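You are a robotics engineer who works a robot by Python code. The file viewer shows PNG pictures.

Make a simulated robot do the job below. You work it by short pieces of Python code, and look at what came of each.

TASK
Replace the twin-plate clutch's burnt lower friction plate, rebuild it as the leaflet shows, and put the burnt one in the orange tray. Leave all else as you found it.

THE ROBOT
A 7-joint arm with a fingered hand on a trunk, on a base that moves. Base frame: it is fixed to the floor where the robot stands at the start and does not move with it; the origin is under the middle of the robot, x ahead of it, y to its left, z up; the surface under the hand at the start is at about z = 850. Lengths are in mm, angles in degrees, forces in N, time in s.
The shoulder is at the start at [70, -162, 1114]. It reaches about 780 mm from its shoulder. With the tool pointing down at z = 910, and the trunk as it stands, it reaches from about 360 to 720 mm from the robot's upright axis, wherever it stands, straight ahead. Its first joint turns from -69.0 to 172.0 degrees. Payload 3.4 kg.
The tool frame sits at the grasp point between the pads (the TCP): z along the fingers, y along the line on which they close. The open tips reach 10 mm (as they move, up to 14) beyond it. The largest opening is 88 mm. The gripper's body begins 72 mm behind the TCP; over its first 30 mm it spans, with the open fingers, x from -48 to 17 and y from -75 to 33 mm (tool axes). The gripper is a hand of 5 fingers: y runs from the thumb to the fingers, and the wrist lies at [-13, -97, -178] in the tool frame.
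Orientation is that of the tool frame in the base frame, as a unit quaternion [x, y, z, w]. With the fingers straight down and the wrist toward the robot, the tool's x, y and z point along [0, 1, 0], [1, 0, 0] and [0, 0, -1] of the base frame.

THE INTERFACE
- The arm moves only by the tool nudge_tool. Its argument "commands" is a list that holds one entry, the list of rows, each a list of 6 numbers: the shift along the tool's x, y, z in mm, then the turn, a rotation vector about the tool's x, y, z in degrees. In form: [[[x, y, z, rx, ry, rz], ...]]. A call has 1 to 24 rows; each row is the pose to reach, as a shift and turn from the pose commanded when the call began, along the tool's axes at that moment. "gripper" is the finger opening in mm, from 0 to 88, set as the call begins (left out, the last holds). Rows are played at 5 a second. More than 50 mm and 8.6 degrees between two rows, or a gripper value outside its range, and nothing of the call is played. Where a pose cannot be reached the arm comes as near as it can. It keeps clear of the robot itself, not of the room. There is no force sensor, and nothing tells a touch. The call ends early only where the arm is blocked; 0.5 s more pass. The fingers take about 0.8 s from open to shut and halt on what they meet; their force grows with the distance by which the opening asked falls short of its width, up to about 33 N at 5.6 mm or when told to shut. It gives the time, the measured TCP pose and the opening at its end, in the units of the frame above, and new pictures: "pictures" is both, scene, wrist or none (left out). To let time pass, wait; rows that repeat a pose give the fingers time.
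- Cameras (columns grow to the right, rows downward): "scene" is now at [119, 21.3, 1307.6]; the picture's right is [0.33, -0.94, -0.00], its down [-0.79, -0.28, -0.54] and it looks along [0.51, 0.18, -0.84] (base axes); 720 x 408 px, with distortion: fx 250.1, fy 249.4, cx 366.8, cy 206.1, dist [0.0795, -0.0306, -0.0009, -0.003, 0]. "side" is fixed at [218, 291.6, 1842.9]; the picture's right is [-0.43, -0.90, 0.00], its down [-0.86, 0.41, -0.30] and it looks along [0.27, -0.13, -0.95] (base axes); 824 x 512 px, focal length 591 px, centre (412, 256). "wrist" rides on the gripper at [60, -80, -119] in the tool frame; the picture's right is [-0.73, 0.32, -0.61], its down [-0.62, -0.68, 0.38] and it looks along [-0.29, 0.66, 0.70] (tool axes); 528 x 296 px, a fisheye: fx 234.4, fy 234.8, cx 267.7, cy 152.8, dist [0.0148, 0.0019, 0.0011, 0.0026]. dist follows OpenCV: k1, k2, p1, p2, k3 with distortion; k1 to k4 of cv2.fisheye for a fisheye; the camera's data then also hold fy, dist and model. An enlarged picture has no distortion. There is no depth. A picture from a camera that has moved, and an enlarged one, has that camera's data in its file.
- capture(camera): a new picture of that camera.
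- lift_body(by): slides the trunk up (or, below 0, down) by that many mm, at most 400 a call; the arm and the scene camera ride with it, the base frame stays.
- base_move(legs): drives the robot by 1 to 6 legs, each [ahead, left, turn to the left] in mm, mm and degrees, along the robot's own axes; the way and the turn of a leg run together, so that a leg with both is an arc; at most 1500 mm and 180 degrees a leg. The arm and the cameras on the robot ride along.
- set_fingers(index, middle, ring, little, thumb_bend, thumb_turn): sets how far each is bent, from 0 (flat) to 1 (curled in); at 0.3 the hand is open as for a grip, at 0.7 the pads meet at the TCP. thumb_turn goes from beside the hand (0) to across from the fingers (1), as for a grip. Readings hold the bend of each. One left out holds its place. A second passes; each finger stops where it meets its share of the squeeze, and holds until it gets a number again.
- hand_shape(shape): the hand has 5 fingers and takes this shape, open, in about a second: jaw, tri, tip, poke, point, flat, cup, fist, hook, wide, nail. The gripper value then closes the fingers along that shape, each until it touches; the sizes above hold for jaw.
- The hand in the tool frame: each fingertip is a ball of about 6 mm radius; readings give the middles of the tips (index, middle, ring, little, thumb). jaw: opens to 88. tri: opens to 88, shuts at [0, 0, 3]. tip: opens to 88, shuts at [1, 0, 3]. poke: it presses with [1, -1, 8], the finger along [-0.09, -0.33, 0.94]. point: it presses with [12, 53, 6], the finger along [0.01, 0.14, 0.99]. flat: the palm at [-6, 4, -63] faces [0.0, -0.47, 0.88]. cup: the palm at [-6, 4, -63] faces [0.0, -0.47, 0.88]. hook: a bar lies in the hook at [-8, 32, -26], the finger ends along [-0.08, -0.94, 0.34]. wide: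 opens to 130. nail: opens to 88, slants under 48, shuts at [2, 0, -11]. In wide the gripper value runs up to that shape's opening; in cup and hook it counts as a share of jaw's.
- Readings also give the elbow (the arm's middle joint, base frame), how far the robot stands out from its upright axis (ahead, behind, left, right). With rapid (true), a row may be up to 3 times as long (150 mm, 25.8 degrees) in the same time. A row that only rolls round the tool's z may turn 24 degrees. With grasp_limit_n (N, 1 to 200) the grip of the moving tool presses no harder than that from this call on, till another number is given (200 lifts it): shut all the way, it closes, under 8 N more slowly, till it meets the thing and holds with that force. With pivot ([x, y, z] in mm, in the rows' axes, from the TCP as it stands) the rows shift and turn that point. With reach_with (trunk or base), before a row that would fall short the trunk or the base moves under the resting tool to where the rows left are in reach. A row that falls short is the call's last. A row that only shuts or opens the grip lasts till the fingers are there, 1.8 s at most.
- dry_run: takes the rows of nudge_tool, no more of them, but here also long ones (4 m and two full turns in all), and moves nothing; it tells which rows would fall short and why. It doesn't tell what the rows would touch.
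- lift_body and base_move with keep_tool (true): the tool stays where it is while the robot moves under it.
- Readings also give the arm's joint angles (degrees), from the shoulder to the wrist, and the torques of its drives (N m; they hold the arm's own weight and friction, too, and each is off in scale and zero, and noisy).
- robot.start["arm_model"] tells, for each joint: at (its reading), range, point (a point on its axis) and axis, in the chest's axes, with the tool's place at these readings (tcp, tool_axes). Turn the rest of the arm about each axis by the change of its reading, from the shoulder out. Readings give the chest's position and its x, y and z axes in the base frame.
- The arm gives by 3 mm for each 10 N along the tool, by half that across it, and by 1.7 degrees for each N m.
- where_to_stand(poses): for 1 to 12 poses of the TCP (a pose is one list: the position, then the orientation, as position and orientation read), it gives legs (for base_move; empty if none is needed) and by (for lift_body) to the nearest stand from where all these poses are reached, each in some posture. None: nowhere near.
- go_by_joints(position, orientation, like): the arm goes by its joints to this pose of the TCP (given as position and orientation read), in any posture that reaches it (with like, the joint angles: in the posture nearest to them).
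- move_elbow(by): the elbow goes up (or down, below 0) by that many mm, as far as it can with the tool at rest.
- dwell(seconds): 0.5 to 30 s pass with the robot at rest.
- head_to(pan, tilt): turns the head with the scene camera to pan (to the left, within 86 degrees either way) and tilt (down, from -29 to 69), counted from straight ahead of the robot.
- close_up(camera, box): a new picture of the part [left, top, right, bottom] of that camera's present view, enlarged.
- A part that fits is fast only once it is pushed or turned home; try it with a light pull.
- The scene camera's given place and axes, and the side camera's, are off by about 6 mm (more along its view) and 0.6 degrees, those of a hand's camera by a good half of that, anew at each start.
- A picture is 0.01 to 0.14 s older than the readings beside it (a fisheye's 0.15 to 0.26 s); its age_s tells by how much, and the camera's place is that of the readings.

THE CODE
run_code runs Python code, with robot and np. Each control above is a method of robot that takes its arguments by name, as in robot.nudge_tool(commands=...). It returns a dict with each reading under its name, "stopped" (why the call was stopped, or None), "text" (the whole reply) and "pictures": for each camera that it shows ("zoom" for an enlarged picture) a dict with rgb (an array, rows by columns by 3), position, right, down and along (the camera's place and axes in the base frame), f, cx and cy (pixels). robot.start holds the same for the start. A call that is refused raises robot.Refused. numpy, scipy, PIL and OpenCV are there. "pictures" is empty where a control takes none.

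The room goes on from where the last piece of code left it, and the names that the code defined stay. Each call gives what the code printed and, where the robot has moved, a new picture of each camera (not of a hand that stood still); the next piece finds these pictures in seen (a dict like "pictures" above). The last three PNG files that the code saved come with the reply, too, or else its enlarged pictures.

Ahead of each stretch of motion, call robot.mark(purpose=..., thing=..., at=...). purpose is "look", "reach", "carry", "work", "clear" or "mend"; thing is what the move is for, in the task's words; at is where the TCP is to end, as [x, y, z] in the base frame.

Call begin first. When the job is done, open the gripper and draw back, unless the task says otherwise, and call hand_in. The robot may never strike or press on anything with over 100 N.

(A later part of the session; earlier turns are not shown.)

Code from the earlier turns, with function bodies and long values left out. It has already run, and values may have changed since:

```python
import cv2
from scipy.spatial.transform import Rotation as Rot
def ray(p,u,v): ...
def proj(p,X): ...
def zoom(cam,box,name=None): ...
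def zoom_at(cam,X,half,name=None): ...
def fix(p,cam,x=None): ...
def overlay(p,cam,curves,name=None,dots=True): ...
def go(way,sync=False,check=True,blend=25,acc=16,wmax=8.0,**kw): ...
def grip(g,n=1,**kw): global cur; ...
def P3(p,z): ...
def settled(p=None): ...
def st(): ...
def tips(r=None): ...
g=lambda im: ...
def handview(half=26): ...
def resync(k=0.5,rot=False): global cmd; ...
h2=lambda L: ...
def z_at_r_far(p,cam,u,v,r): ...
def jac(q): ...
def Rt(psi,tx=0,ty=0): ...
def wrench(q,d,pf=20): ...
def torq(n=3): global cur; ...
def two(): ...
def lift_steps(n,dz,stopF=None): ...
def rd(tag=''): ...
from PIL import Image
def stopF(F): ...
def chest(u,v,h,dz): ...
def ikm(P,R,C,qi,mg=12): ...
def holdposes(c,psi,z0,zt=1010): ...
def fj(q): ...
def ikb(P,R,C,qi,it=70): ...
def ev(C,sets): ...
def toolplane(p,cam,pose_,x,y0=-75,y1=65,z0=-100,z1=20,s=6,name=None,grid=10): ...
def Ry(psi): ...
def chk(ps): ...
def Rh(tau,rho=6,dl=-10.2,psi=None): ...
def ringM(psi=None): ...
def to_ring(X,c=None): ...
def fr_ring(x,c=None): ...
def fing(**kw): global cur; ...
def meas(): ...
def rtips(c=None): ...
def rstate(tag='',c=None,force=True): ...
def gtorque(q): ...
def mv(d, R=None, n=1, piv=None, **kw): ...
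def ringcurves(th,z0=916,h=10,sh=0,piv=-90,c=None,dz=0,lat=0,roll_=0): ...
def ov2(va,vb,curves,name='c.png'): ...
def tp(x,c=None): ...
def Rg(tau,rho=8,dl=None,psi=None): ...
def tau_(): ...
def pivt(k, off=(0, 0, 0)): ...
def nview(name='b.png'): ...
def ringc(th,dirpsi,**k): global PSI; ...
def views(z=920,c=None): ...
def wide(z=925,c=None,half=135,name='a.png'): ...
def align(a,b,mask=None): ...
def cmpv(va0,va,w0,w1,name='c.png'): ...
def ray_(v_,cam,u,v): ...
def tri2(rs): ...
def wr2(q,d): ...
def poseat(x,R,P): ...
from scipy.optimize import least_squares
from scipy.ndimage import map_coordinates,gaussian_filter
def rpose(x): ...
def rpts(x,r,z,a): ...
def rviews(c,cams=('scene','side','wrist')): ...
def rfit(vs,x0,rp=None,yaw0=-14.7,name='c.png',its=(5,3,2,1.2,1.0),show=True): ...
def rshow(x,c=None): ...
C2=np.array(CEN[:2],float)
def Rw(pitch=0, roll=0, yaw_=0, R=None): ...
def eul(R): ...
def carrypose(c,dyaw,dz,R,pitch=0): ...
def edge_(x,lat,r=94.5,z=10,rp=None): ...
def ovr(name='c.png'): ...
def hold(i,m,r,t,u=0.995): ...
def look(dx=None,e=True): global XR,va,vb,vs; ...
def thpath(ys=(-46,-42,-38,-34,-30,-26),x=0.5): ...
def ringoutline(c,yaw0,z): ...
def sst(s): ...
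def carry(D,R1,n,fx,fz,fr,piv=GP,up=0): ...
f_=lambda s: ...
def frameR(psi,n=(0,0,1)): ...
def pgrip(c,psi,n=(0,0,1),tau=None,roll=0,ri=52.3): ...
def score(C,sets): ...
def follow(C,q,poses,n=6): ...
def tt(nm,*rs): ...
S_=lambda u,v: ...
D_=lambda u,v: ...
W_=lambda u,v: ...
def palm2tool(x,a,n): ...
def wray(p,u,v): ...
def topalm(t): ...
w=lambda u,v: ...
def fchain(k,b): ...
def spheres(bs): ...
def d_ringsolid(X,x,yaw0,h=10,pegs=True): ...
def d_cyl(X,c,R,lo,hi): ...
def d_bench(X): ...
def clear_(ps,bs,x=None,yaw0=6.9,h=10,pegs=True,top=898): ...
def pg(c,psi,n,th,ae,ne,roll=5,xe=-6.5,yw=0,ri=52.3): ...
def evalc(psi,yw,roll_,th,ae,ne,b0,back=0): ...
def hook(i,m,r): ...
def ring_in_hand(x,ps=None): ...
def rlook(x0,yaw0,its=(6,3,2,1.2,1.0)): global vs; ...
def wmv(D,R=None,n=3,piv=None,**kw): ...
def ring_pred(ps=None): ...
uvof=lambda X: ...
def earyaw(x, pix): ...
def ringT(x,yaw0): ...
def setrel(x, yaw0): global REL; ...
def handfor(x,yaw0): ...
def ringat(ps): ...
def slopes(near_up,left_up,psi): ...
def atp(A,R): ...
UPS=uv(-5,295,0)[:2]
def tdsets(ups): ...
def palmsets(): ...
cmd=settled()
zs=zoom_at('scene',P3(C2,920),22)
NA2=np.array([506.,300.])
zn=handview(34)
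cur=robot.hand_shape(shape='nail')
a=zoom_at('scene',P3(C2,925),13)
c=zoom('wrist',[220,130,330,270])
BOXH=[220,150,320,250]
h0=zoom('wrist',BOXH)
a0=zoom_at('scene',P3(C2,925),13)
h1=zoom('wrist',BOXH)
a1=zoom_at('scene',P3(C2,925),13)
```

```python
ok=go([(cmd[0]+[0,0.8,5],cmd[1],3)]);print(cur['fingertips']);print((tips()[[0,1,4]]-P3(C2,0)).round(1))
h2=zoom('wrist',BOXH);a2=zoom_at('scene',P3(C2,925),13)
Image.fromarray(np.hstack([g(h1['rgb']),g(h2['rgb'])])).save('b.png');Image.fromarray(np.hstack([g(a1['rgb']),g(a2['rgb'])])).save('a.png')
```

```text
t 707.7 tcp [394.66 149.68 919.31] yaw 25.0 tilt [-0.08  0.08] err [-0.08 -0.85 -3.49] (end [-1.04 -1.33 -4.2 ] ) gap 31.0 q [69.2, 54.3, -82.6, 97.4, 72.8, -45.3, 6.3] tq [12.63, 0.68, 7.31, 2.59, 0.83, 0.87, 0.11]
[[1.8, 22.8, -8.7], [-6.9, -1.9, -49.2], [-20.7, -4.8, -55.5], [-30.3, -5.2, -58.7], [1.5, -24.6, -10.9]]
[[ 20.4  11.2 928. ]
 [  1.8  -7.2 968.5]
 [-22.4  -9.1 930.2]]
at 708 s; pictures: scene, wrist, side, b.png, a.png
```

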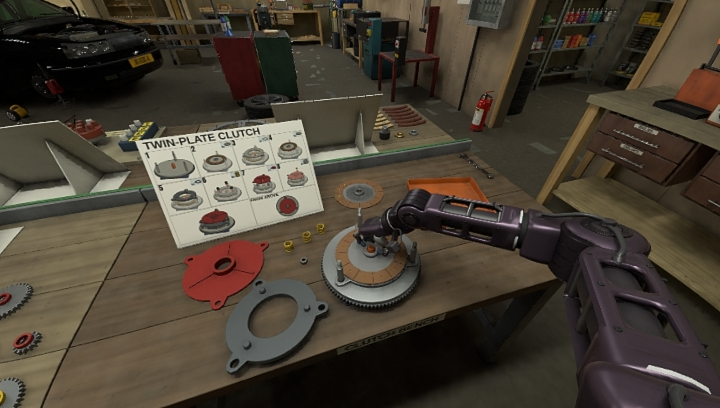

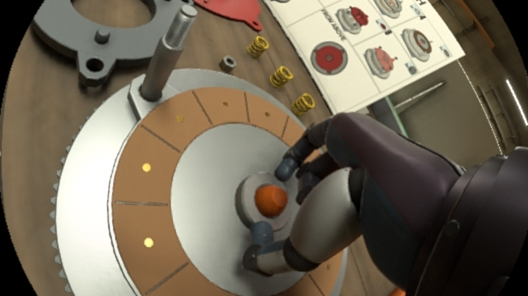

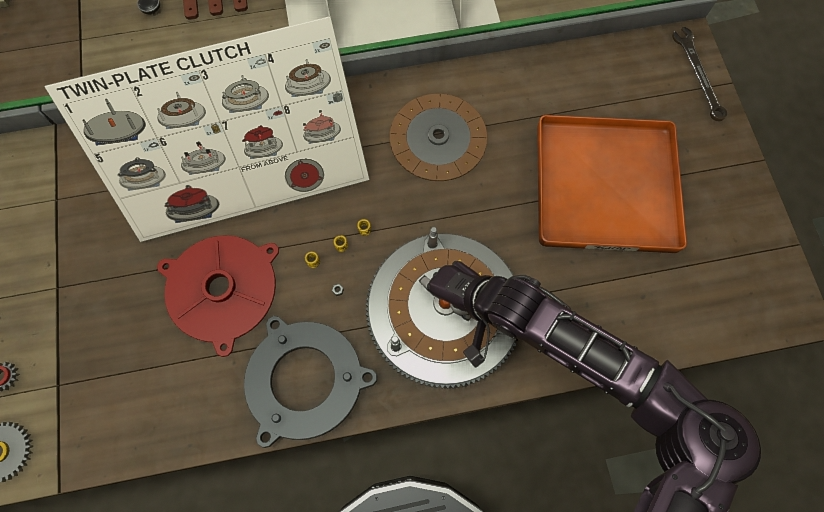

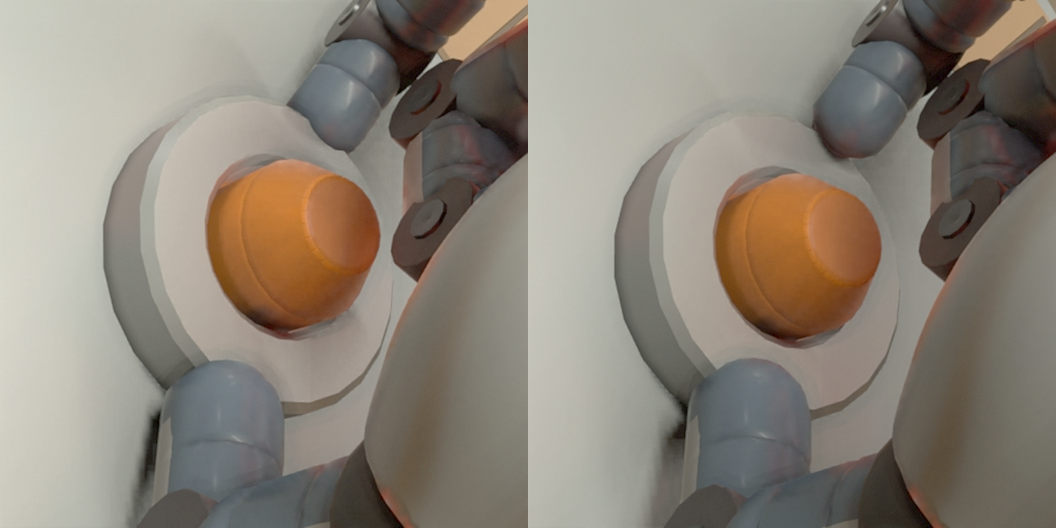

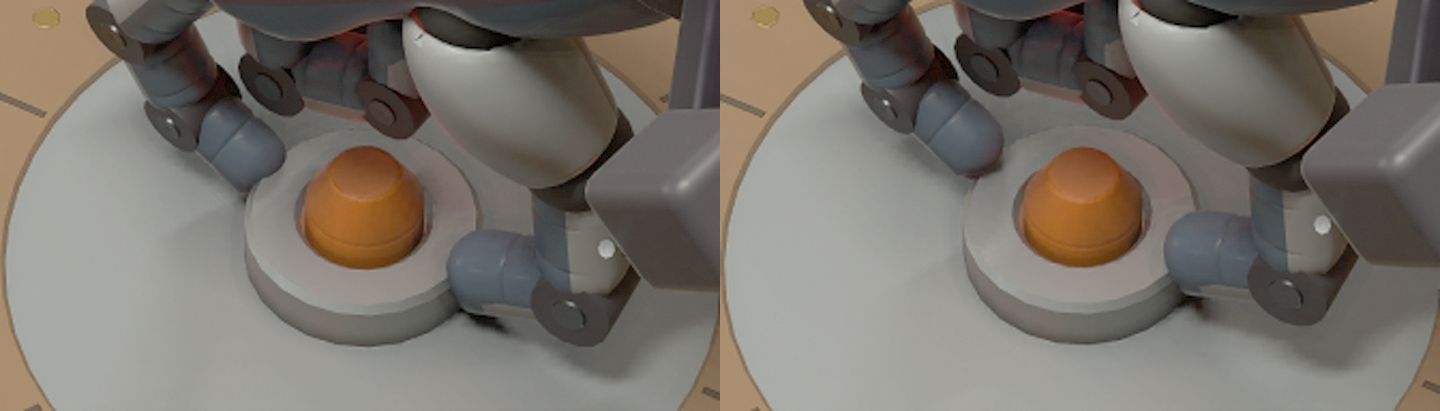

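```python
def circfit(p,cam,pts,c0,z=None,r=None):
    q=fix(p,cam);rs=[ray(q,u,v) for u,v in pts];return rs
def fit_edge(views,c,z,r,rng=1.0,fixr=False,mask=None):
    # fit a horizontal circle (x,y,z,r) to image edges
    x=np.array([*c,z,r],float);a=np.linspace(0,2*np.pi,120,endpoint=False)
    dat=[(fix(p,cam),gaussian_filter(p['rgb'].astype(np.float32).mean(2),1.2),m) for p,cam,m in views]
    P=lambda x,a:np.c_[x[0]+x[3]*np.cos(a),x[1]+x[3]*np.sin(a),np.full(len(a),x[2])]
    for rg in(rng,rng*.6,rng*.4):
        M=[]
        for q,L,m in dat:
            aa=a[m(np.degrees(a))];u=proj(q,P(x,aa));t=proj(q,P(x,aa+.01))-u;t/=np.linalg.norm(t,axis=1)[:,None];n=np.c_[-t[:,1],t[:,0]]
            sc_=q['f']/((P(x,aa)-q['position'])@q['along']);s=np.linspace(-1,1,41)[None,:]*(rg*sc_)[:,None];Q=u[:,None,:]+s[...,None]*n[:,None,:]
            f_=lambda Q:map_coordinates(L,[Q[...,1],Q[...,0]],order=1,mode='nearest');pr=np.abs(f_(Q+n[:,None,:])-f_(Q-n[:,None,:]));j=pr.argmax(1);ok=(j>0)&(j<40)
            M.append((q,aa[ok],(u+s[np.arange(len(j)),j][:,None]*n)[ok],n[ok],sc_[ok]))
        res=lambda x:np.concatenate([((proj(q,P(x,aa))-tg)*n).sum(1)/sc_ for q,aa,tg,n,sc_ in M])
        x=least_squares(res,x,loss='cauchy',f_scale=.2).x
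    return x.round(2)
for nm,(pa_,ph_) in {'hubtopL':((257,222),(222,342)),}.items(): pass
t3=lambda pa_,ph_,A,H:tri2([ray_(A,'scene',*pa_),ray_(H,'wrist',*ph_)])
for nm,pa_,ph_,A,H in[('pin top',(364,171),(351,214),a0,h0),('thumb0',(483,273),(230,416),a0,h0),('index0',(252,164),(340,103),a0,h0),('pin top2',(363,173),(318,224),a2,h2),('thumb2',(478,247),(226,415),a2,h2),('index2',(253,146),(333,115),a2,h2)]:
    X,e=t3(pa_,ph_,A,H);print(nm,(X-P3(C2,0)).round(1),e)
an=np.linspace(0,6.28,90);cir=lambda r,z:np.c_[C2[0]+r*np.cos(an),C2[1]+r*np.sin(an),np.full(90,z)]
cv_=[cir(18.6,921.8),cir(19.5,914.5),cir(11,921.8)]
Image.fromarray(np.hstack([cv2.resize(overlay(dict(a2,rgb=g(a2['rgb'])),'scene',cv_),None,fx=528/411,fy=528/411)[:528],overlay(dict(h2,rgb=g(h2['rgb'])),'wrist',cv_)])).save('a.png')
```

```text
pin top [  2.5  -0.9 931.9] [np.float64(0.25), np.float64(0.25)]
thumb0 [-13.9 -14.4 912.9] [np.float64(0.29), np.float64(0.29)]
index0 [ 21.4   9.5 922.2] [np.float64(0.71), np.float64(0.71)]
pin top2 [ -1.4   1.7 938. ] [np.float64(0.46), np.float64(0.46)]
thumb2 [-15.3 -12.4 922.7] [np.float64(0.65), np.float64(0.65)]
index2 [ 20.1   9.8 929. ] [np.float64(0.71), np.float64(0.71)]
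at 708 s; pictures: a.png
```

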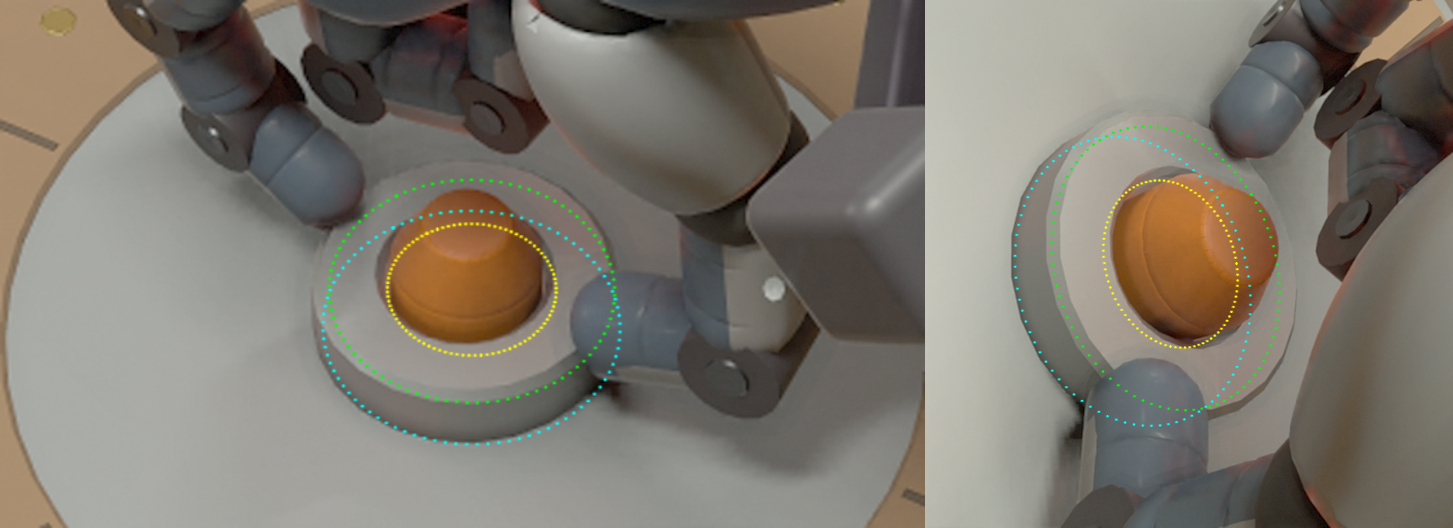

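```python
def prof(p,cam,c,az,name=None):
    # brightness along the camera-facing generator of the hub wall, against height on a vertical line at r=19.5
    q=fix(p,cam);d=q['position'][:2]-np.array(c);d/=np.linalg.norm(d);zs=np.arange(908,930,.1);L=p['rgb'].astype(float).mean(2);out=0
    for t in np.radians(np.linspace(-6,6,13)):
        e=np.array([d[0]*np.cos(t)-d[1]*np.sin(t),d[0]*np.sin(t)+d[1]*np.cos(t)]);u=proj(q,np.c_[np.tile(np.array(c)+19.5*e,(len(zs),1)),zs]);out=out+map_coordinates(L,[u[:,1],u[:,0]],order=1)/13
    gr=np.abs(np.gradient(gaussian_filter(out,1.5)));pk=[i for i in range(2,len(zs)-2) if gr[i]==gr[max(0,i-4):i+5].max() and gr[i]>0.25]
    v=q['position']-np.array([*c,920]);print(cam,'elev %.0f'%np.degrees(np.arctan2(v[2],np.hypot(*v[:2]))),[(round(zs[i],1),round(gr[i],1)) for i in pk])
prof(a2,'scene',C2,0);prof(a0,'scene',C2,0);prof(h2,'wrist',C2,0);prof(h0,'wrist',C2,0);prof(zs,'scene',C2,0)
z_=zoom_at('scene',P3((699.9,8),858),10);Image.fromarray(g(z_['rgb'])).save('a.png')
```

```text
scene elev 50 [(np.float64(910.7), np.float64(0.3)), (np.float64(912.1), np.float64(0.4)), (np.float64(912.9), np.float64(0.4)), (np.float64(914.8), np.float64(8.9)), (np.float64(916.2), np.float64(0.9)), (np.float64(917.2), np.float64(0.9)), (np.float64(923.0), np.float64(4.1)), (np.float64(925.7), np.float64(1.9))]
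scene elev 50 [(np.float64(908.7), np.float64(0.3)), (np.float64(909.4), np.float64(0.3)), (np.float64(911.0), np.float64(0.4)), (np.float64(911.9), np.float64(0.5)), (np.float64(913.6), np.float64(6.7)), (np.float64(914.6), np.float64(1.4)), (np.float64(921.9), np.float64(4.1)), (np.float64(924.7), np.float64(0.7))]
wrist elev 50 [(np.float64(910.8), np.float64(0.4)), (np.float64(912.6), np.float64(0.4)), (np.float64(913.7), np.float64(13.7)), (np.float64(922.2), np.float64(4.7)), (np.float64(925.2), np.float64(6.1))]
wrist elev 48 [(np.float64(909.4), np.float64(0.3)), (np.float64(910.9), np.float64(0.4)), (np.float64(911.9), np.float64(0.5)), (np.float64(913.3), np.float64(13.3)), (np.float64(921.7), np.float64(5.5)), (np.float64(924.6), np.float64(4.5))]
scene elev 50 [(np.float64(911.1), np.float64(0.3)), (np.float64(914.2), np.float64(9.8)), (np.float64(916.8), np.float64(0.6)), (np.float64(918.4), np.float64(0.6)), (np.float64(922.5), np.float64(4.9)), (np.float64(925.2), np.float64(1.5))]
at 708 s; pictures: a.png
```

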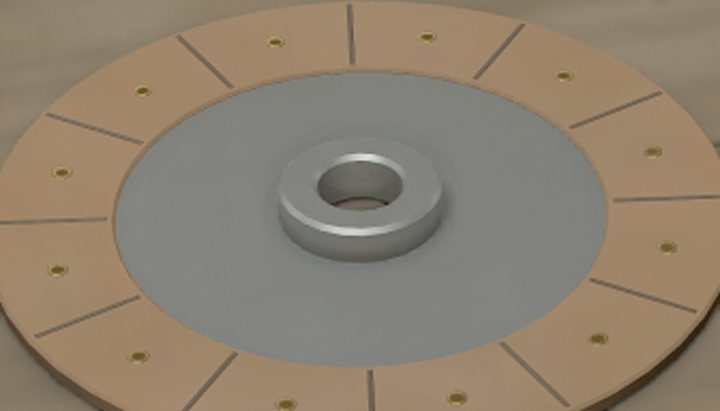

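```python
robot.mark(purpose='mend',thing='upper friction plate',at=[float(C2[0]),float(C2[1]),923.5])
grip(46,1)
ok=go([(P3(C2,934),25,8)])
cur=robot.hand_shape(shape='tri')
resync(0.7)
ok=go([(P3(C2,928),25,3)],gripper=54,grasp_limit_n=200)
cur=robot.dwell(seconds=0.5);st()
print(cur['fingertips']);t_=tips()[[0,1,4]]-P3(C2,0);print(t_.round(1))
```

```text
t 709.0 tcp [394.28 150.51 923.17] yaw 25.2 tilt [0.09 0.19] err [-0.46 -0.02  0.37] (end [-2.54  0.37 -0.3 ] ) gap 47.7 q [69.4, 54.4, -82.5, 97.6, 73.0, -45.4, 6.3] tq [10.81, 1.82, 6.03, 0.7, 0.08, 0.47, -0.02]
tips [[0.3, 28.7, -11.0], [-7.2, -3.2, -40.1], [-20.8, -4.6, -47.7], [-30.7, -6.3, -54.2], [-0.1, -30.1, -10.8]]
t 710.0 tcp [394.36 149.37 934.04] yaw 25.1 tilt [0.14 0.22] err [ 0.22 -0.37  0.04] (end [-0.94 -0.03 -1.3 ] ) gap 47.7 q [70.4, 54.9, -82.0, 98.1, 74.0, -46.7, 6.0] tq [11.24, 0.99, 5.94, 0.75, -0.01, 0.34, 0.0]
t 711.8 tcp [393.99 149.88 927.54] yaw 25.0 tilt [0.12 0.12] err [-0.16  0.15 -0.46] (end [-1.04 -1.03 -0.4 ] ) gap 50.3 q [69.8, 54.8, -82.1, 97.9, 73.6, -46.1, 6.0] tq [10.99, 1.91, 5.93, 0.69, 0.09, 0.45, -0.03]
t 712.3 tcp [394.48 150.21 927.81] yaw 25.1 tilt [0.11 0.12] err [ 0.34  0.48 -0.19] (end [-0.64  0.27 -1.3 ] ) gap 52.0 q [69.7, 54.7, -82.1, 97.8, 73.5, -46.0, 6.0] tq [10.55, 1.21, 5.84, 0.55, 0.07, 0.48, -0.02]
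[[7.1, 31.6, 3.8], [-7.6, 32.8, 3.8], [-20.6, -6.8, -45.6], [-29.9, -7.5, -52.1], [0.1, -32.9, 3.1]]
[[ 25.9  20.3 924.1]
 [ 33.3   7.5 924.1]
 [-29.5 -13.4 924.6]]
at 712 s; pictures: scene, wrist, side
```

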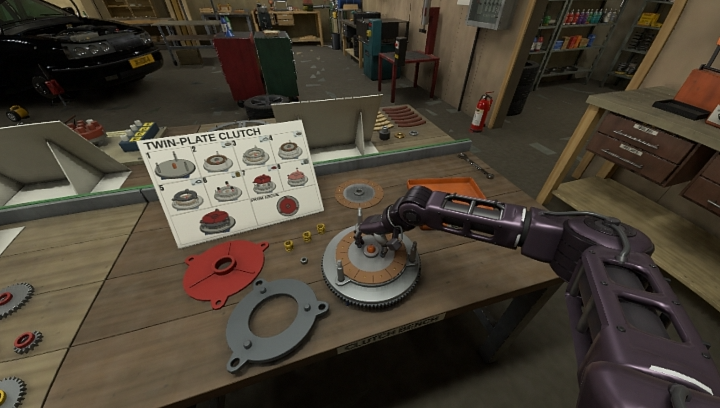

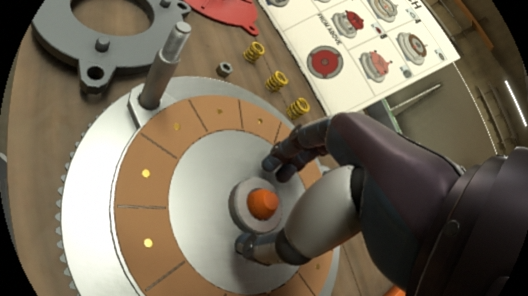

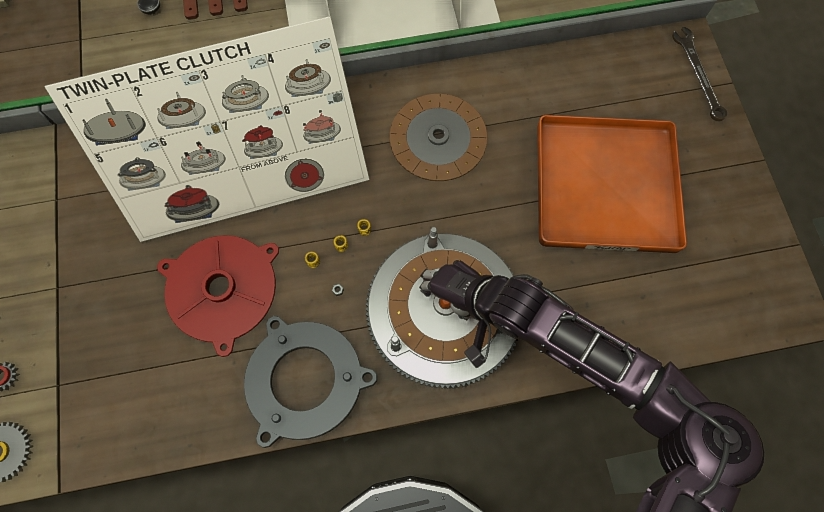

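```python
def pfit(x0=(0,0,9.,0,0),box=(110,110,330,296),name=None,its=(3,2,1.2,.8),p=None):
    # friction plate in the tool frame from the wrist camera: x,y,z of the disc's top centre, tilt about x, y
    p=p or zoom('wrist',list(box));q=fix(p,'wrist');p0,R0_=settled(p);L=np.log(gaussian_filter(p['rgb'].astype(np.float32),(1,1,0))+8)
    a=np.linspace(0,2*np.pi,180,endpoint=False);x=np.array(x0,float);ad=np.degrees(a)
    def P(x,r,h,a):
        Rr=Rot.from_euler('xy',x[3:],degrees=True).as_matrix();return p0+(x[:3]+np.c_[r*np.cos(a),r*np.sin(a),np.full(len(a),-h)]@Rr.T)@R0_.T
    m1=(ad<75)|(ad>285);m2=(ad<15)|(ad>305)
    sets=[(59.8,1.5,m1),(91.5,1.5,(ad<60)|(ad>320)),(19.5,0,m2)]
    for rg in its:
        M=[]
        for r,h,m in sets:
            aa=a[m];u=proj(q,P(x,r,h,aa));t=proj(q,P(x,r,h,aa+.01))-u;t/=np.linalg.norm(t,axis=1)[:,None];n=np.c_[-t[:,1],t[:,0]]
            sc_=q['f']/((P(x,r,h,aa)-q['position'])@q['along']);s=np.linspace(-1,1,41)[None,:]*(rg*sc_)[:,None];Q=u[:,None,:]+s[...,None]*n[:,None,:]
            pr=sum(np.abs(map_coordinates(L[...,c],[(Q+n[:,None])[...,1],(Q+n[:,None])[...,0]],order=1,mode='nearest')-map_coordinates(L[...,c],[(Q-n[:,None])[...,1],(Q-n[:,None])[...,0]],order=1,mode='nearest')) for c in range(3))
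            j=pr.argmax(1);ok=(j>0)&(j<40)&(u.min(1)>3)&(u[:,0]<L.shape[1]-3)&(u[:,1]<L.shape[0]-3)&(sc_>0)
            M.append((r,h,aa[ok],(u+s[np.arange(len(j)),j][:,None]*n)[ok],n[ok],sc_[ok]))
        res=lambda x:np.concatenate([((proj(q,P(x,r,h,aa))-tg)*n).sum(1)/sc_ for r,h,aa,tg,n,sc_ in M if len(aa)])
        x=least_squares(res,x,loss='cauchy',f_scale=.25).x
    if name: Image.fromarray(overlay(dict(p,rgb=g(p['rgb'])),'wrist',[P(x,r,h,a[m]) for r,h,m in sets])).save(name)
    print('plate in hand',x.round(2),len(res(x)),np.median(np.abs(res(x))).round(2));return x
ok=go([(cmd[0]+[0,0,-4.8],cmd[1],3)])
grip(0,3,grasp_limit_n=200);print((tips()[[0,1,4]]-P3(C2,0)).round(1))
y0=pfit();h0=zoom('wrist',[215,160,315,260])
robot.mark(purpose='carry',thing='upper friction plate',at=[float(UPS[0]),float(UPS[1]),863.])
ok=go([(cmd[0]+[0,0,13],cmd[1],5)]);print(cur['fingertips'])
y1=pfit(y0);h1=zoom('wrist',[215,160,315,260])
cur=robot.dwell(seconds=1.5);st();print(cur['fingertips'])
y2=pfit(y1,name='a.png');h2=zoom('wrist',[215,160,315,260])
Image.fromarray(np.hstack([g(h['rgb']) for h in(h0,h1,h2)])).save('b.png')
```

```text
t 713.1 tcp [394.55 149.26 924.28] yaw 25.1 tilt [0.09 0.11] err [ 0.41 -0.47  1.08] (end [-0.54  0.77  0.7 ] ) gap 53.3 q [69.9, 54.5, -83.6, 97.3, 73.3, -44.7, 6.2] tq [10.43, 1.35, 5.88, 0.75, 0.09, 0.44, 0.04]
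t 715.0 tcp [392.23 149.82 924.31] yaw 25.1 tilt [0.08 0.02] err [-1.91  0.09  1.11] (end [-2.94  0.97 -0.6 ] ) gap 26.5 q [69.9, 54.6, -83.6, 97.6, 73.1, -44.8, 6.4] tq [10.81, 1.33, 5.98, 0.25, 0.1, 0.58, 0.07]
tips [[5.8, 21.6, 2.7], [-13.6, 20.8, 3.8], [-20.9, -6.3, -52.5], [-30.5, -6.0, -57.1], [-0.2, -21.9, 1.6]]
[[ 15.2  14.5 921.6]
 [ 22.7  -3.4 920.5]
 [-21.7  -9.4 922.7]]
plate in hand [ 2.68 -1.71  8.89  0.54 -0.26] 158 0.12
t 716.2 tcp [393.78 149.82 936.76] yaw 25.1 tilt [0.1  0.25] err [-0.36  0.09  0.56] (end [-1.04  0.47  1.  ] ) gap 7.7 q [71.2, 55.0, -82.8, 98.4, 74.1, -46.4, 6.4] tq [10.44, 2.31, 5.15, 0.38, 0.15, 0.12, -0.04]
[[5.9, 8.6, 2.7], [-9.1, -2.4, -3.1], [-20.5, -5.1, -54.2], [-31.9, -5.2, -57.3], [2.2, 5.5, -3.3]]
plate in hand [ 1.24 -5.27  2.75 -5.99 -7.74] 125 0.14
t 717.7 tcp [393.29 150.06 937.1 ] yaw 25.1 tilt [0.07 0.25] err [-0.85  0.33  0.9 ] (end [-1.54  0.67  1.4 ] ) gap 0.1 q [71.2, 55.0, -82.8, 98.4, 74.2, -46.4, 6.4] tq [10.38, 3.01, 5.17, 0.02, -0.24, 0.09, -0.06]
[[6.8, 5.9, 1.8], [-8.2, -6.0, -1.9], [-21.2, -4.2, -52.4], [-31.1, -6.3, -56.9], [-0.6, 11.4, -4.5]]
plate in hand [  1.19  -4.86   2.6   -8.07 -12.95] 130 0.14
at 718 s; pictures: scene, wrist, side, a.png, b.png
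```

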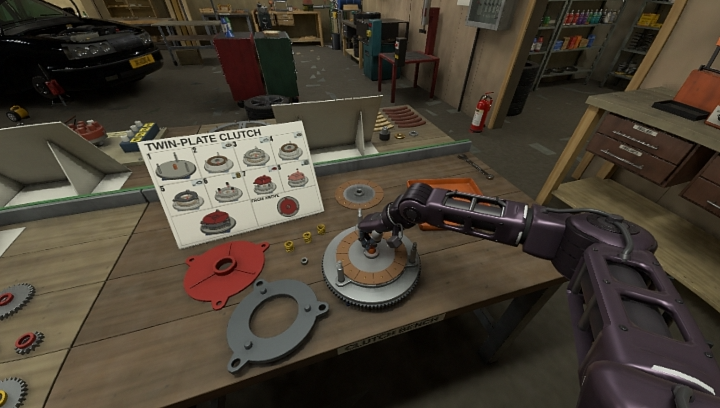

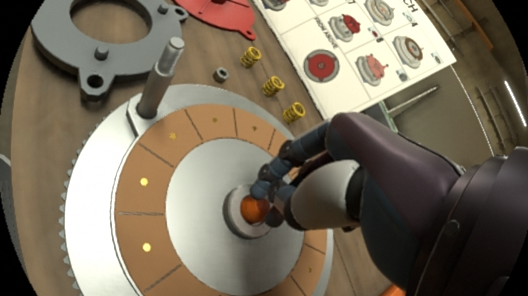

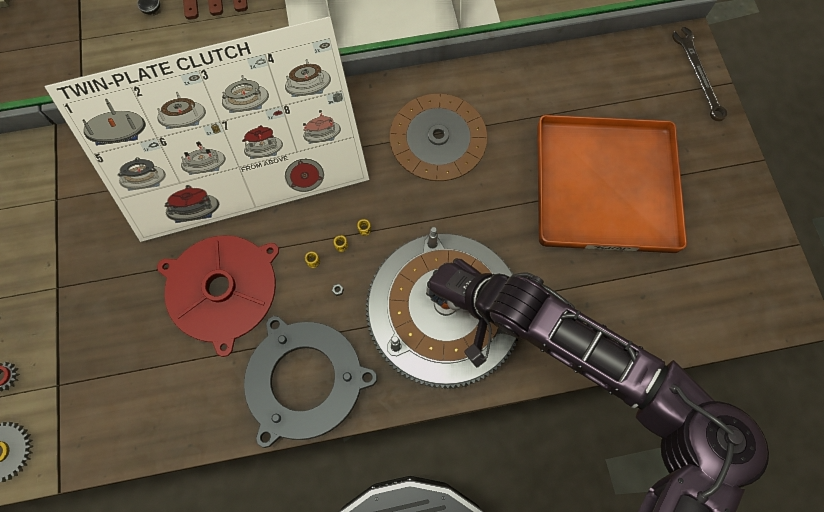

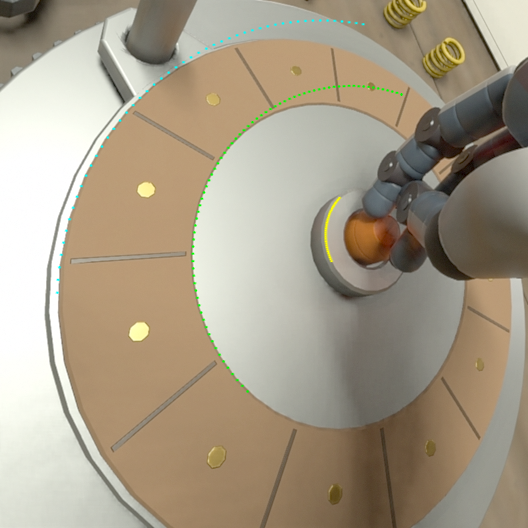

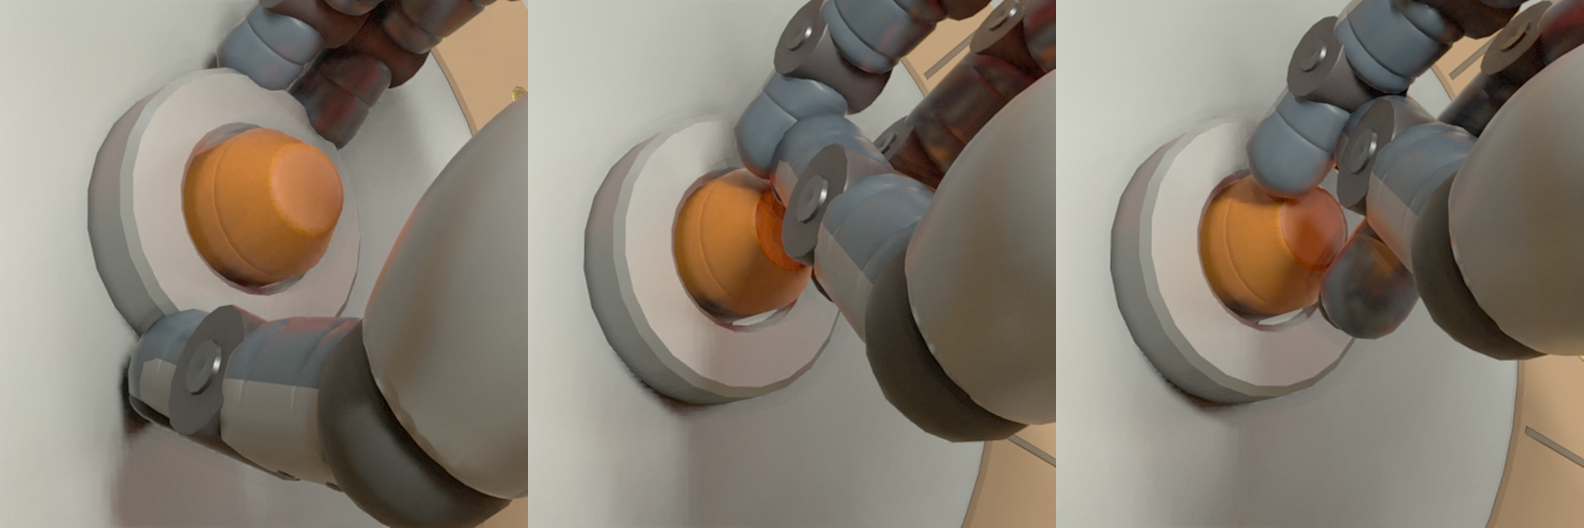

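```python
robot.mark(purpose='mend',thing='upper friction plate',at=[float(C2[0]),float(C2[1]),921.])
Rq=Rh(-1.5,0,0,psi=25)
ok=go([(P3(C2,945),Rq,3)],gripper=52,grasp_limit_n=22)
cur=robot.dwell(seconds=0.6);print(cur['fingertips'])
resync(0.7)
ok=go([(P3(C2,925.5),Rq,8)])
print(cur['fingertips']);t_=tips()[[0,1,4]]-P3(C2,0);print(t_.round(1))
h0=zoom('wrist',[215,140,325,270]);Image.fromarray(cv2.resize(g(h0['rgb']),None,fx=1.8,fy=1.8,interpolation=cv2.INTER_CUBIC)).save('b.png')
```

```text
t 718.8 tcp [393.13 148.7  946.6 ] yaw 25.1 tilt [1.25 0.41] err [-1.01 -1.03  1.6 ] (end [-1.44 -1.03  1.5 ] ) gap 50.9 q [71.5, 56.0, -82.2, 99.5, 74.3, -46.3, 6.5] tq [11.12, 2.04, 6.06, 0.83, 0.14, 0.43, -0.01]
[[7.5, 31.6, 2.9], [-6.7, 32.3, 3.4], [-21.4, -6.2, -46.0], [-29.4, -6.1, -52.5], [0.1, -32.6, 2.1]]
t 720.4 tcp [394.31 149.05 924.68] yaw 25.1 tilt [1.1  0.55] err [ 0.17 -0.69 -0.82] (end [-1.94 -0.93 -3.2 ] ) gap 51.1 q [69.0, 54.9, -82.7, 97.7, 72.8, -43.8, 6.1] tq [10.65, 1.31, 5.89, 0.43, 0.0, 0.52, -0.03]
[[7.5, 31.6, 2.9], [-6.7, 32.3, 3.4], [-21.4, -6.2, -46.0], [-29.4, -6.1, -52.5], [0.1, -32.6, 2.1]]
[[ 25.7  19.5 922.5]
 [ 32.3   7.  922. ]
 [-29.4 -14.4 921.9]]
at 720 s; pictures: scene, wrist, side, b.png
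```

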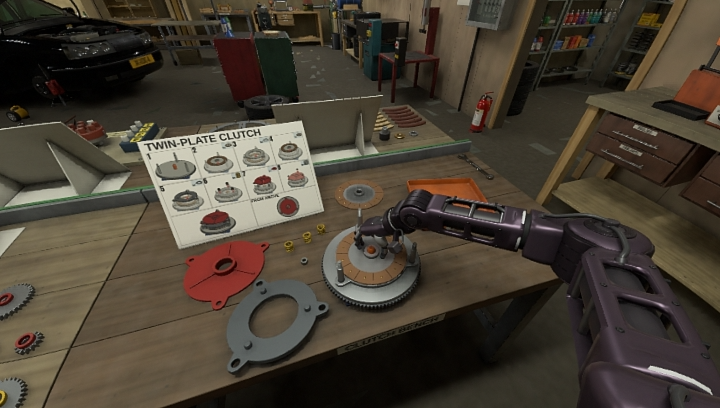

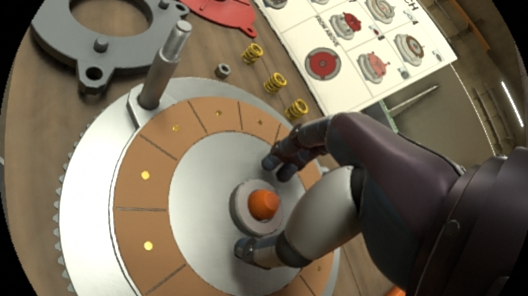

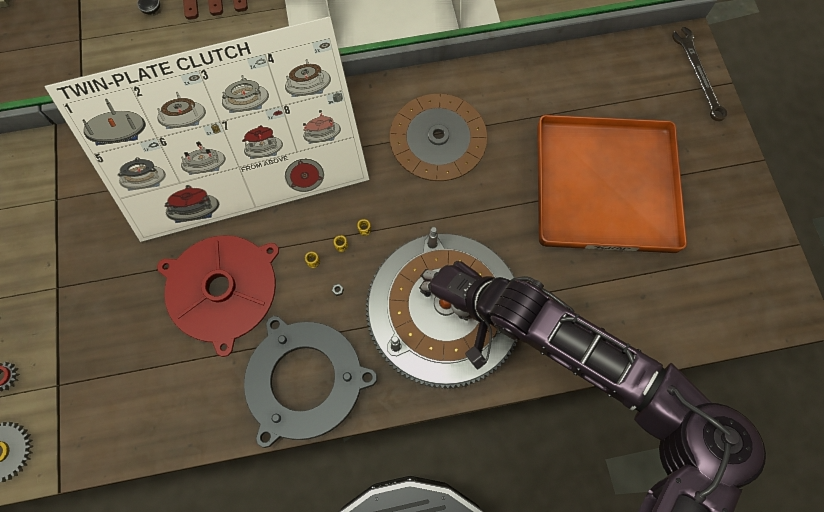

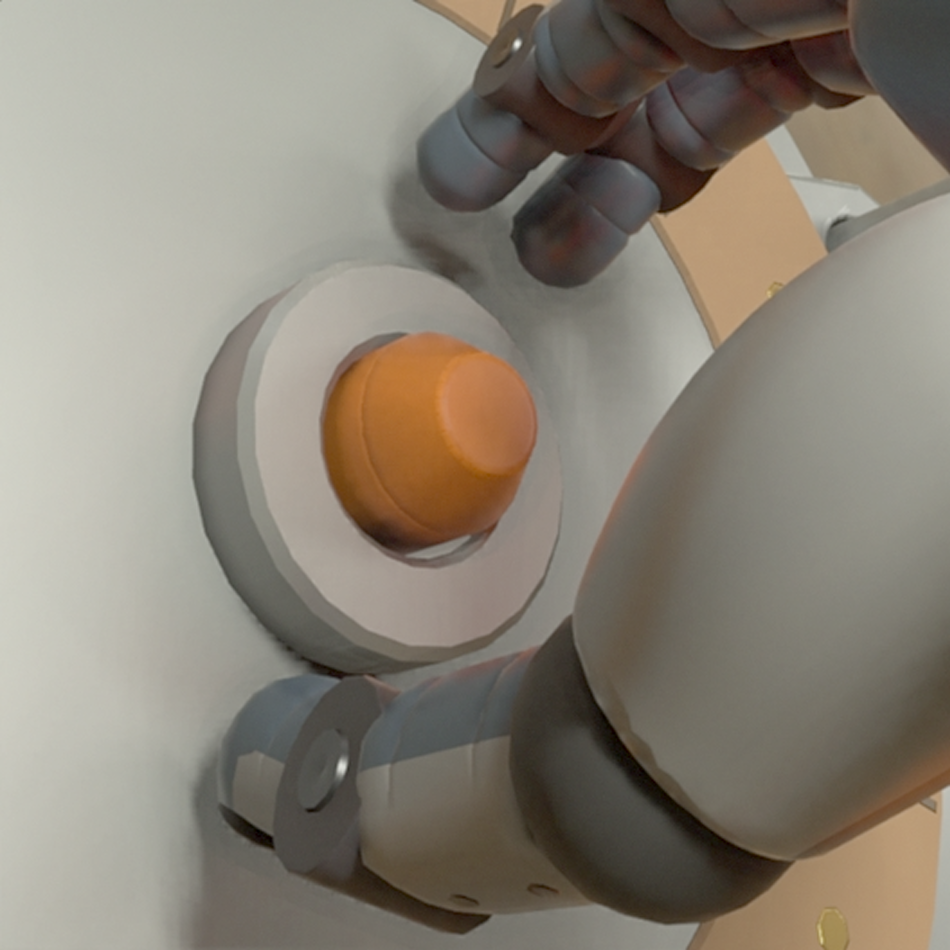

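```python
def tplane(p,u,v,z,s=1.8):
    q=fix(p,'wrist');p0,R=settled(p);o,d=ray(q,(u-(s-1)/2)/s,(v-(s-1)/2)/s);o=R.T@(o-p0);d=R.T@d;return o+d*(z-o[2])/d[2],np.linalg.norm(d*(z-o[2])/d[2])
for nm,u,v,r,z in(('i',468,160,51,2.9),('m',568,231,55,3.4),('t',300,762,80,2.1)):
    X,D=tplane(h0,u,v,z);print(nm,X.round(1),'radius',(r/1.8/h0['f']*D).round(1))
pts=[(255,430),(283,322),(352,268),(440,282),(562,510),(520,610),(440,646),(330,600),(275,515)]
for z in(-1,0,1,2):
    Pp=np.array([tplane(h0,u,v,z)[0][:2] for u,v in pts]);s=least_squares(lambda x:np.linalg.norm(Pp-x[:2],axis=1)-x[2],[0,0,18]);print(z,s.x.round(2),np.abs(s.fun).max().round(2))
pts=[(193,445),(205,375),(232,328),(205,530),(250,607),(310,662)]
for z in(8.5,9.5,10.5,11.5):
    Pp=np.array([tplane(h0,u,v,z)[0][:2] for u,v in pts]);s=least_squares(lambda x:np.linalg.norm(Pp-x[:2],axis=1)-x[2],[0,0,18]);print('base',z,s.x.round(2),np.abs(s.fun).max().round(2))
print(meas()[0],(meas()[1].T@(P3(C2,914.3)-meas()[0])).round(1))
```

```text
i [ 7.4 31.4  2.9] radius 5.7
m [-8.  33.3  3.4] radius 6.4
t [ -0.2 -33.8   2.1] radius 7.5
-1 [ 1.85 -4.09 18.08] 0.45
0 [ 1.33 -3.49 18.23] 0.46
1 [ 0.8  -2.88 18.38] 0.46
2 [ 0.28 -2.27 18.53] 0.47
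base 8.5 [ 1.12 -3.3  20.19] 0.23
base 9.5 [ 0.63 -2.73 20.35] 0.23
base 10.5 [ 0.14 -2.16 20.51] 0.23
base 11.5 [-0.35 -1.59 20.66] 0.23
[393.26 148.92 923.49] [0.4 1.  9.2]
at 720 s; pictures: none, as the robot has not moved
```

```python
ok=go([(cmd[0]+cmd[1]@np.array([0.8,-1.8,0])+[0,0,-3.6],cmd[1],3)])
print((tips()[[0,1,4]]-P3(C2,0)).round(1))
grip(22,4,grasp_limit_n=22);print((tips()[[0,1,4]]-P3(C2,0)).round(1))
BOXH=[215,160,315,260];h0=zoom('wrist',BOXH);w0=zoom('wrist',[110,110,330,296])
Image.fromarray(cv2.resize(g(h0['rgb']),None,fx=1.8,fy=1.8,interpolation=cv2.INTER_CUBIC)).save('b.png')
```

```text
t 721.3 tcp [392.45 150.85 923.22] yaw 25.2 tilt [1.2  0.39] err [0.28 1.16 1.37] (end [0.42 1.4  0.55] ) gap 51.0 q [68.9, 55.0, -82.8, 98.1, 72.3, -43.8, 6.5] tq [8.51, 1.92, 4.06, 0.45, 0.21, -0.14, -0.07]
[[ 23.8  21.4 921. ]
 [ 30.5   8.8 920.5]
 [-30.2 -13.1 920.5]]
t 722.8 tcp [392.83 151.22 923.59] yaw 25.2 tilt [1.14 0.43] err [0.66 1.52 1.74] (end [-0.48  1.4   1.65] ) gap 28.9 q [68.9, 55.0, -82.7, 98.2, 72.3, -43.8, 6.5] tq [7.87, 2.99, 3.66, 0.26, 0.07, -0.22, -0.08]
tips [[7.5, 19.9, 3.2], [-9.4, 22.4, 2.4], [-21.4, -6.5, -52.0], [-30.1, -6.6, -57.3], [-1.4, -23.0, 2.8]]
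[[ 13.6  16.8 920.8]
 [ 23.    2.5 921.7]
 [-21.5  -9.6 920.3]]
at 723 s; pictures: scene, wrist, side, b.png
```

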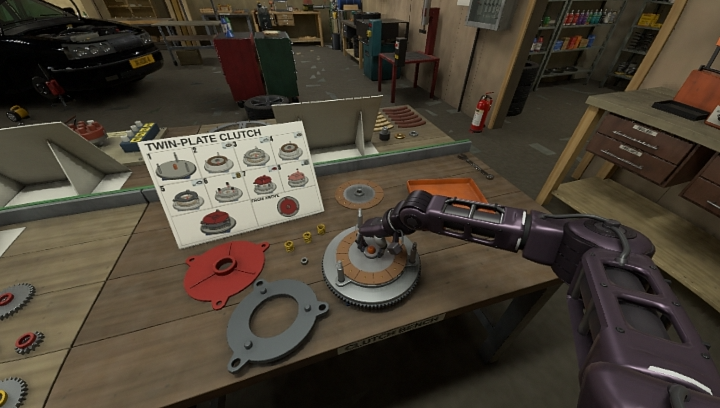

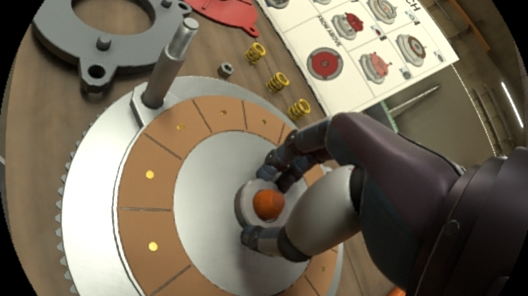

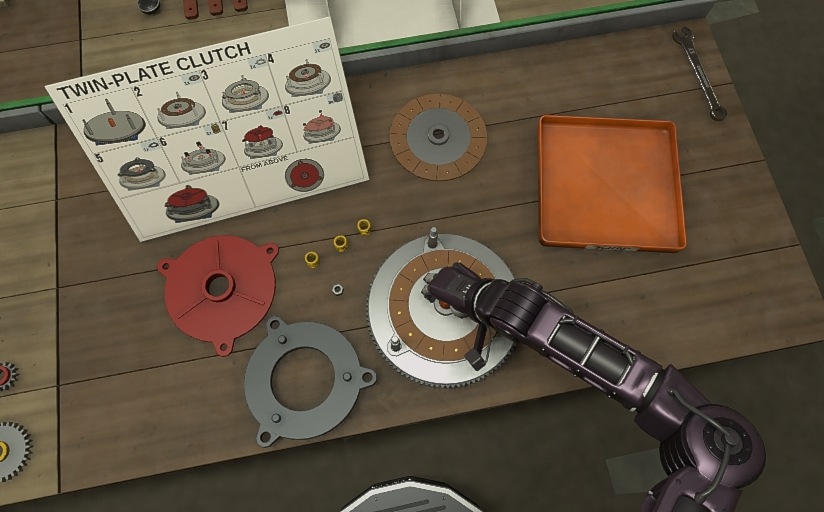

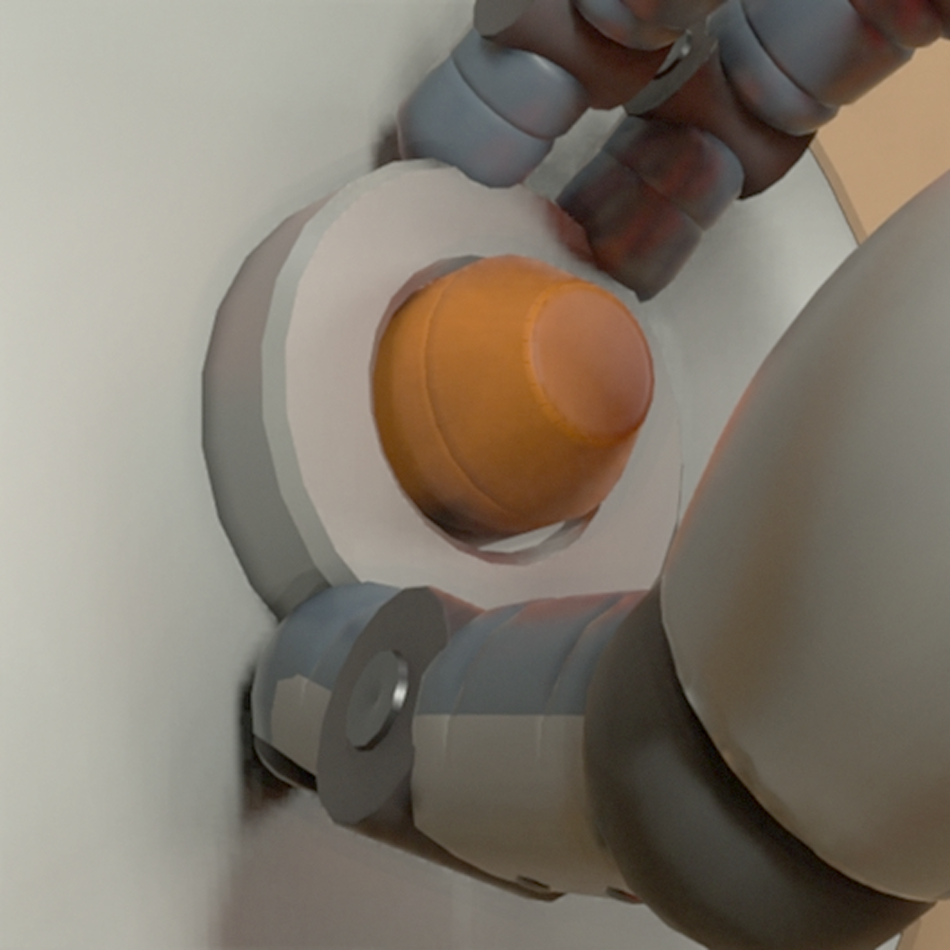

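```python
robot.mark(purpose='carry',thing='upper friction plate',at=[float(UPS[0]),float(UPS[1]),863.])
ok=go([(cmd[0]+[0,0,13],cmd[1],4)]);print(cur['fingertips'])
h1=zoom('wrist',BOXH);w1=zoom('wrist',[110,110,330,296])
y0=pfit((-1,-1,9.5,1.2,0),p=w0);y1=pfit(y0,p=w1,name='a.png')
Image.fromarray(np.hstack([g(h['rgb']) for h in(h0,h1)])).save('b.png')
```

```text
t 724.1 tcp [391.34 149.85 937.15] yaw 25.0 tilt [1.42 0.52] err [-0.84  0.16  2.3 ] (end [-0.38  0.5   1.85] ) gap 20.3 q [70.0, 55.5, -82.0, 99.0, 73.1, -45.3, 6.7] tq [8.98, 0.72, 4.45, 0.14, 0.13, -0.01, -0.06]
[[5.7, 7.5, 0.2], [-8.0, 10.7, 0.3], [-21.2, -5.5, -54.0], [-29.8, -6.1, -58.8], [1.2, -5.1, -2.6]]
plate in hand [-1.52 -2.14  8.96  1.59 -0.05] 158 0.11
plate in hand [-0.8  -2.28 15.22  0.33 -0.58] 159 0.12
at 724 s; pictures: scene, wrist, side, a.png, b.png
```

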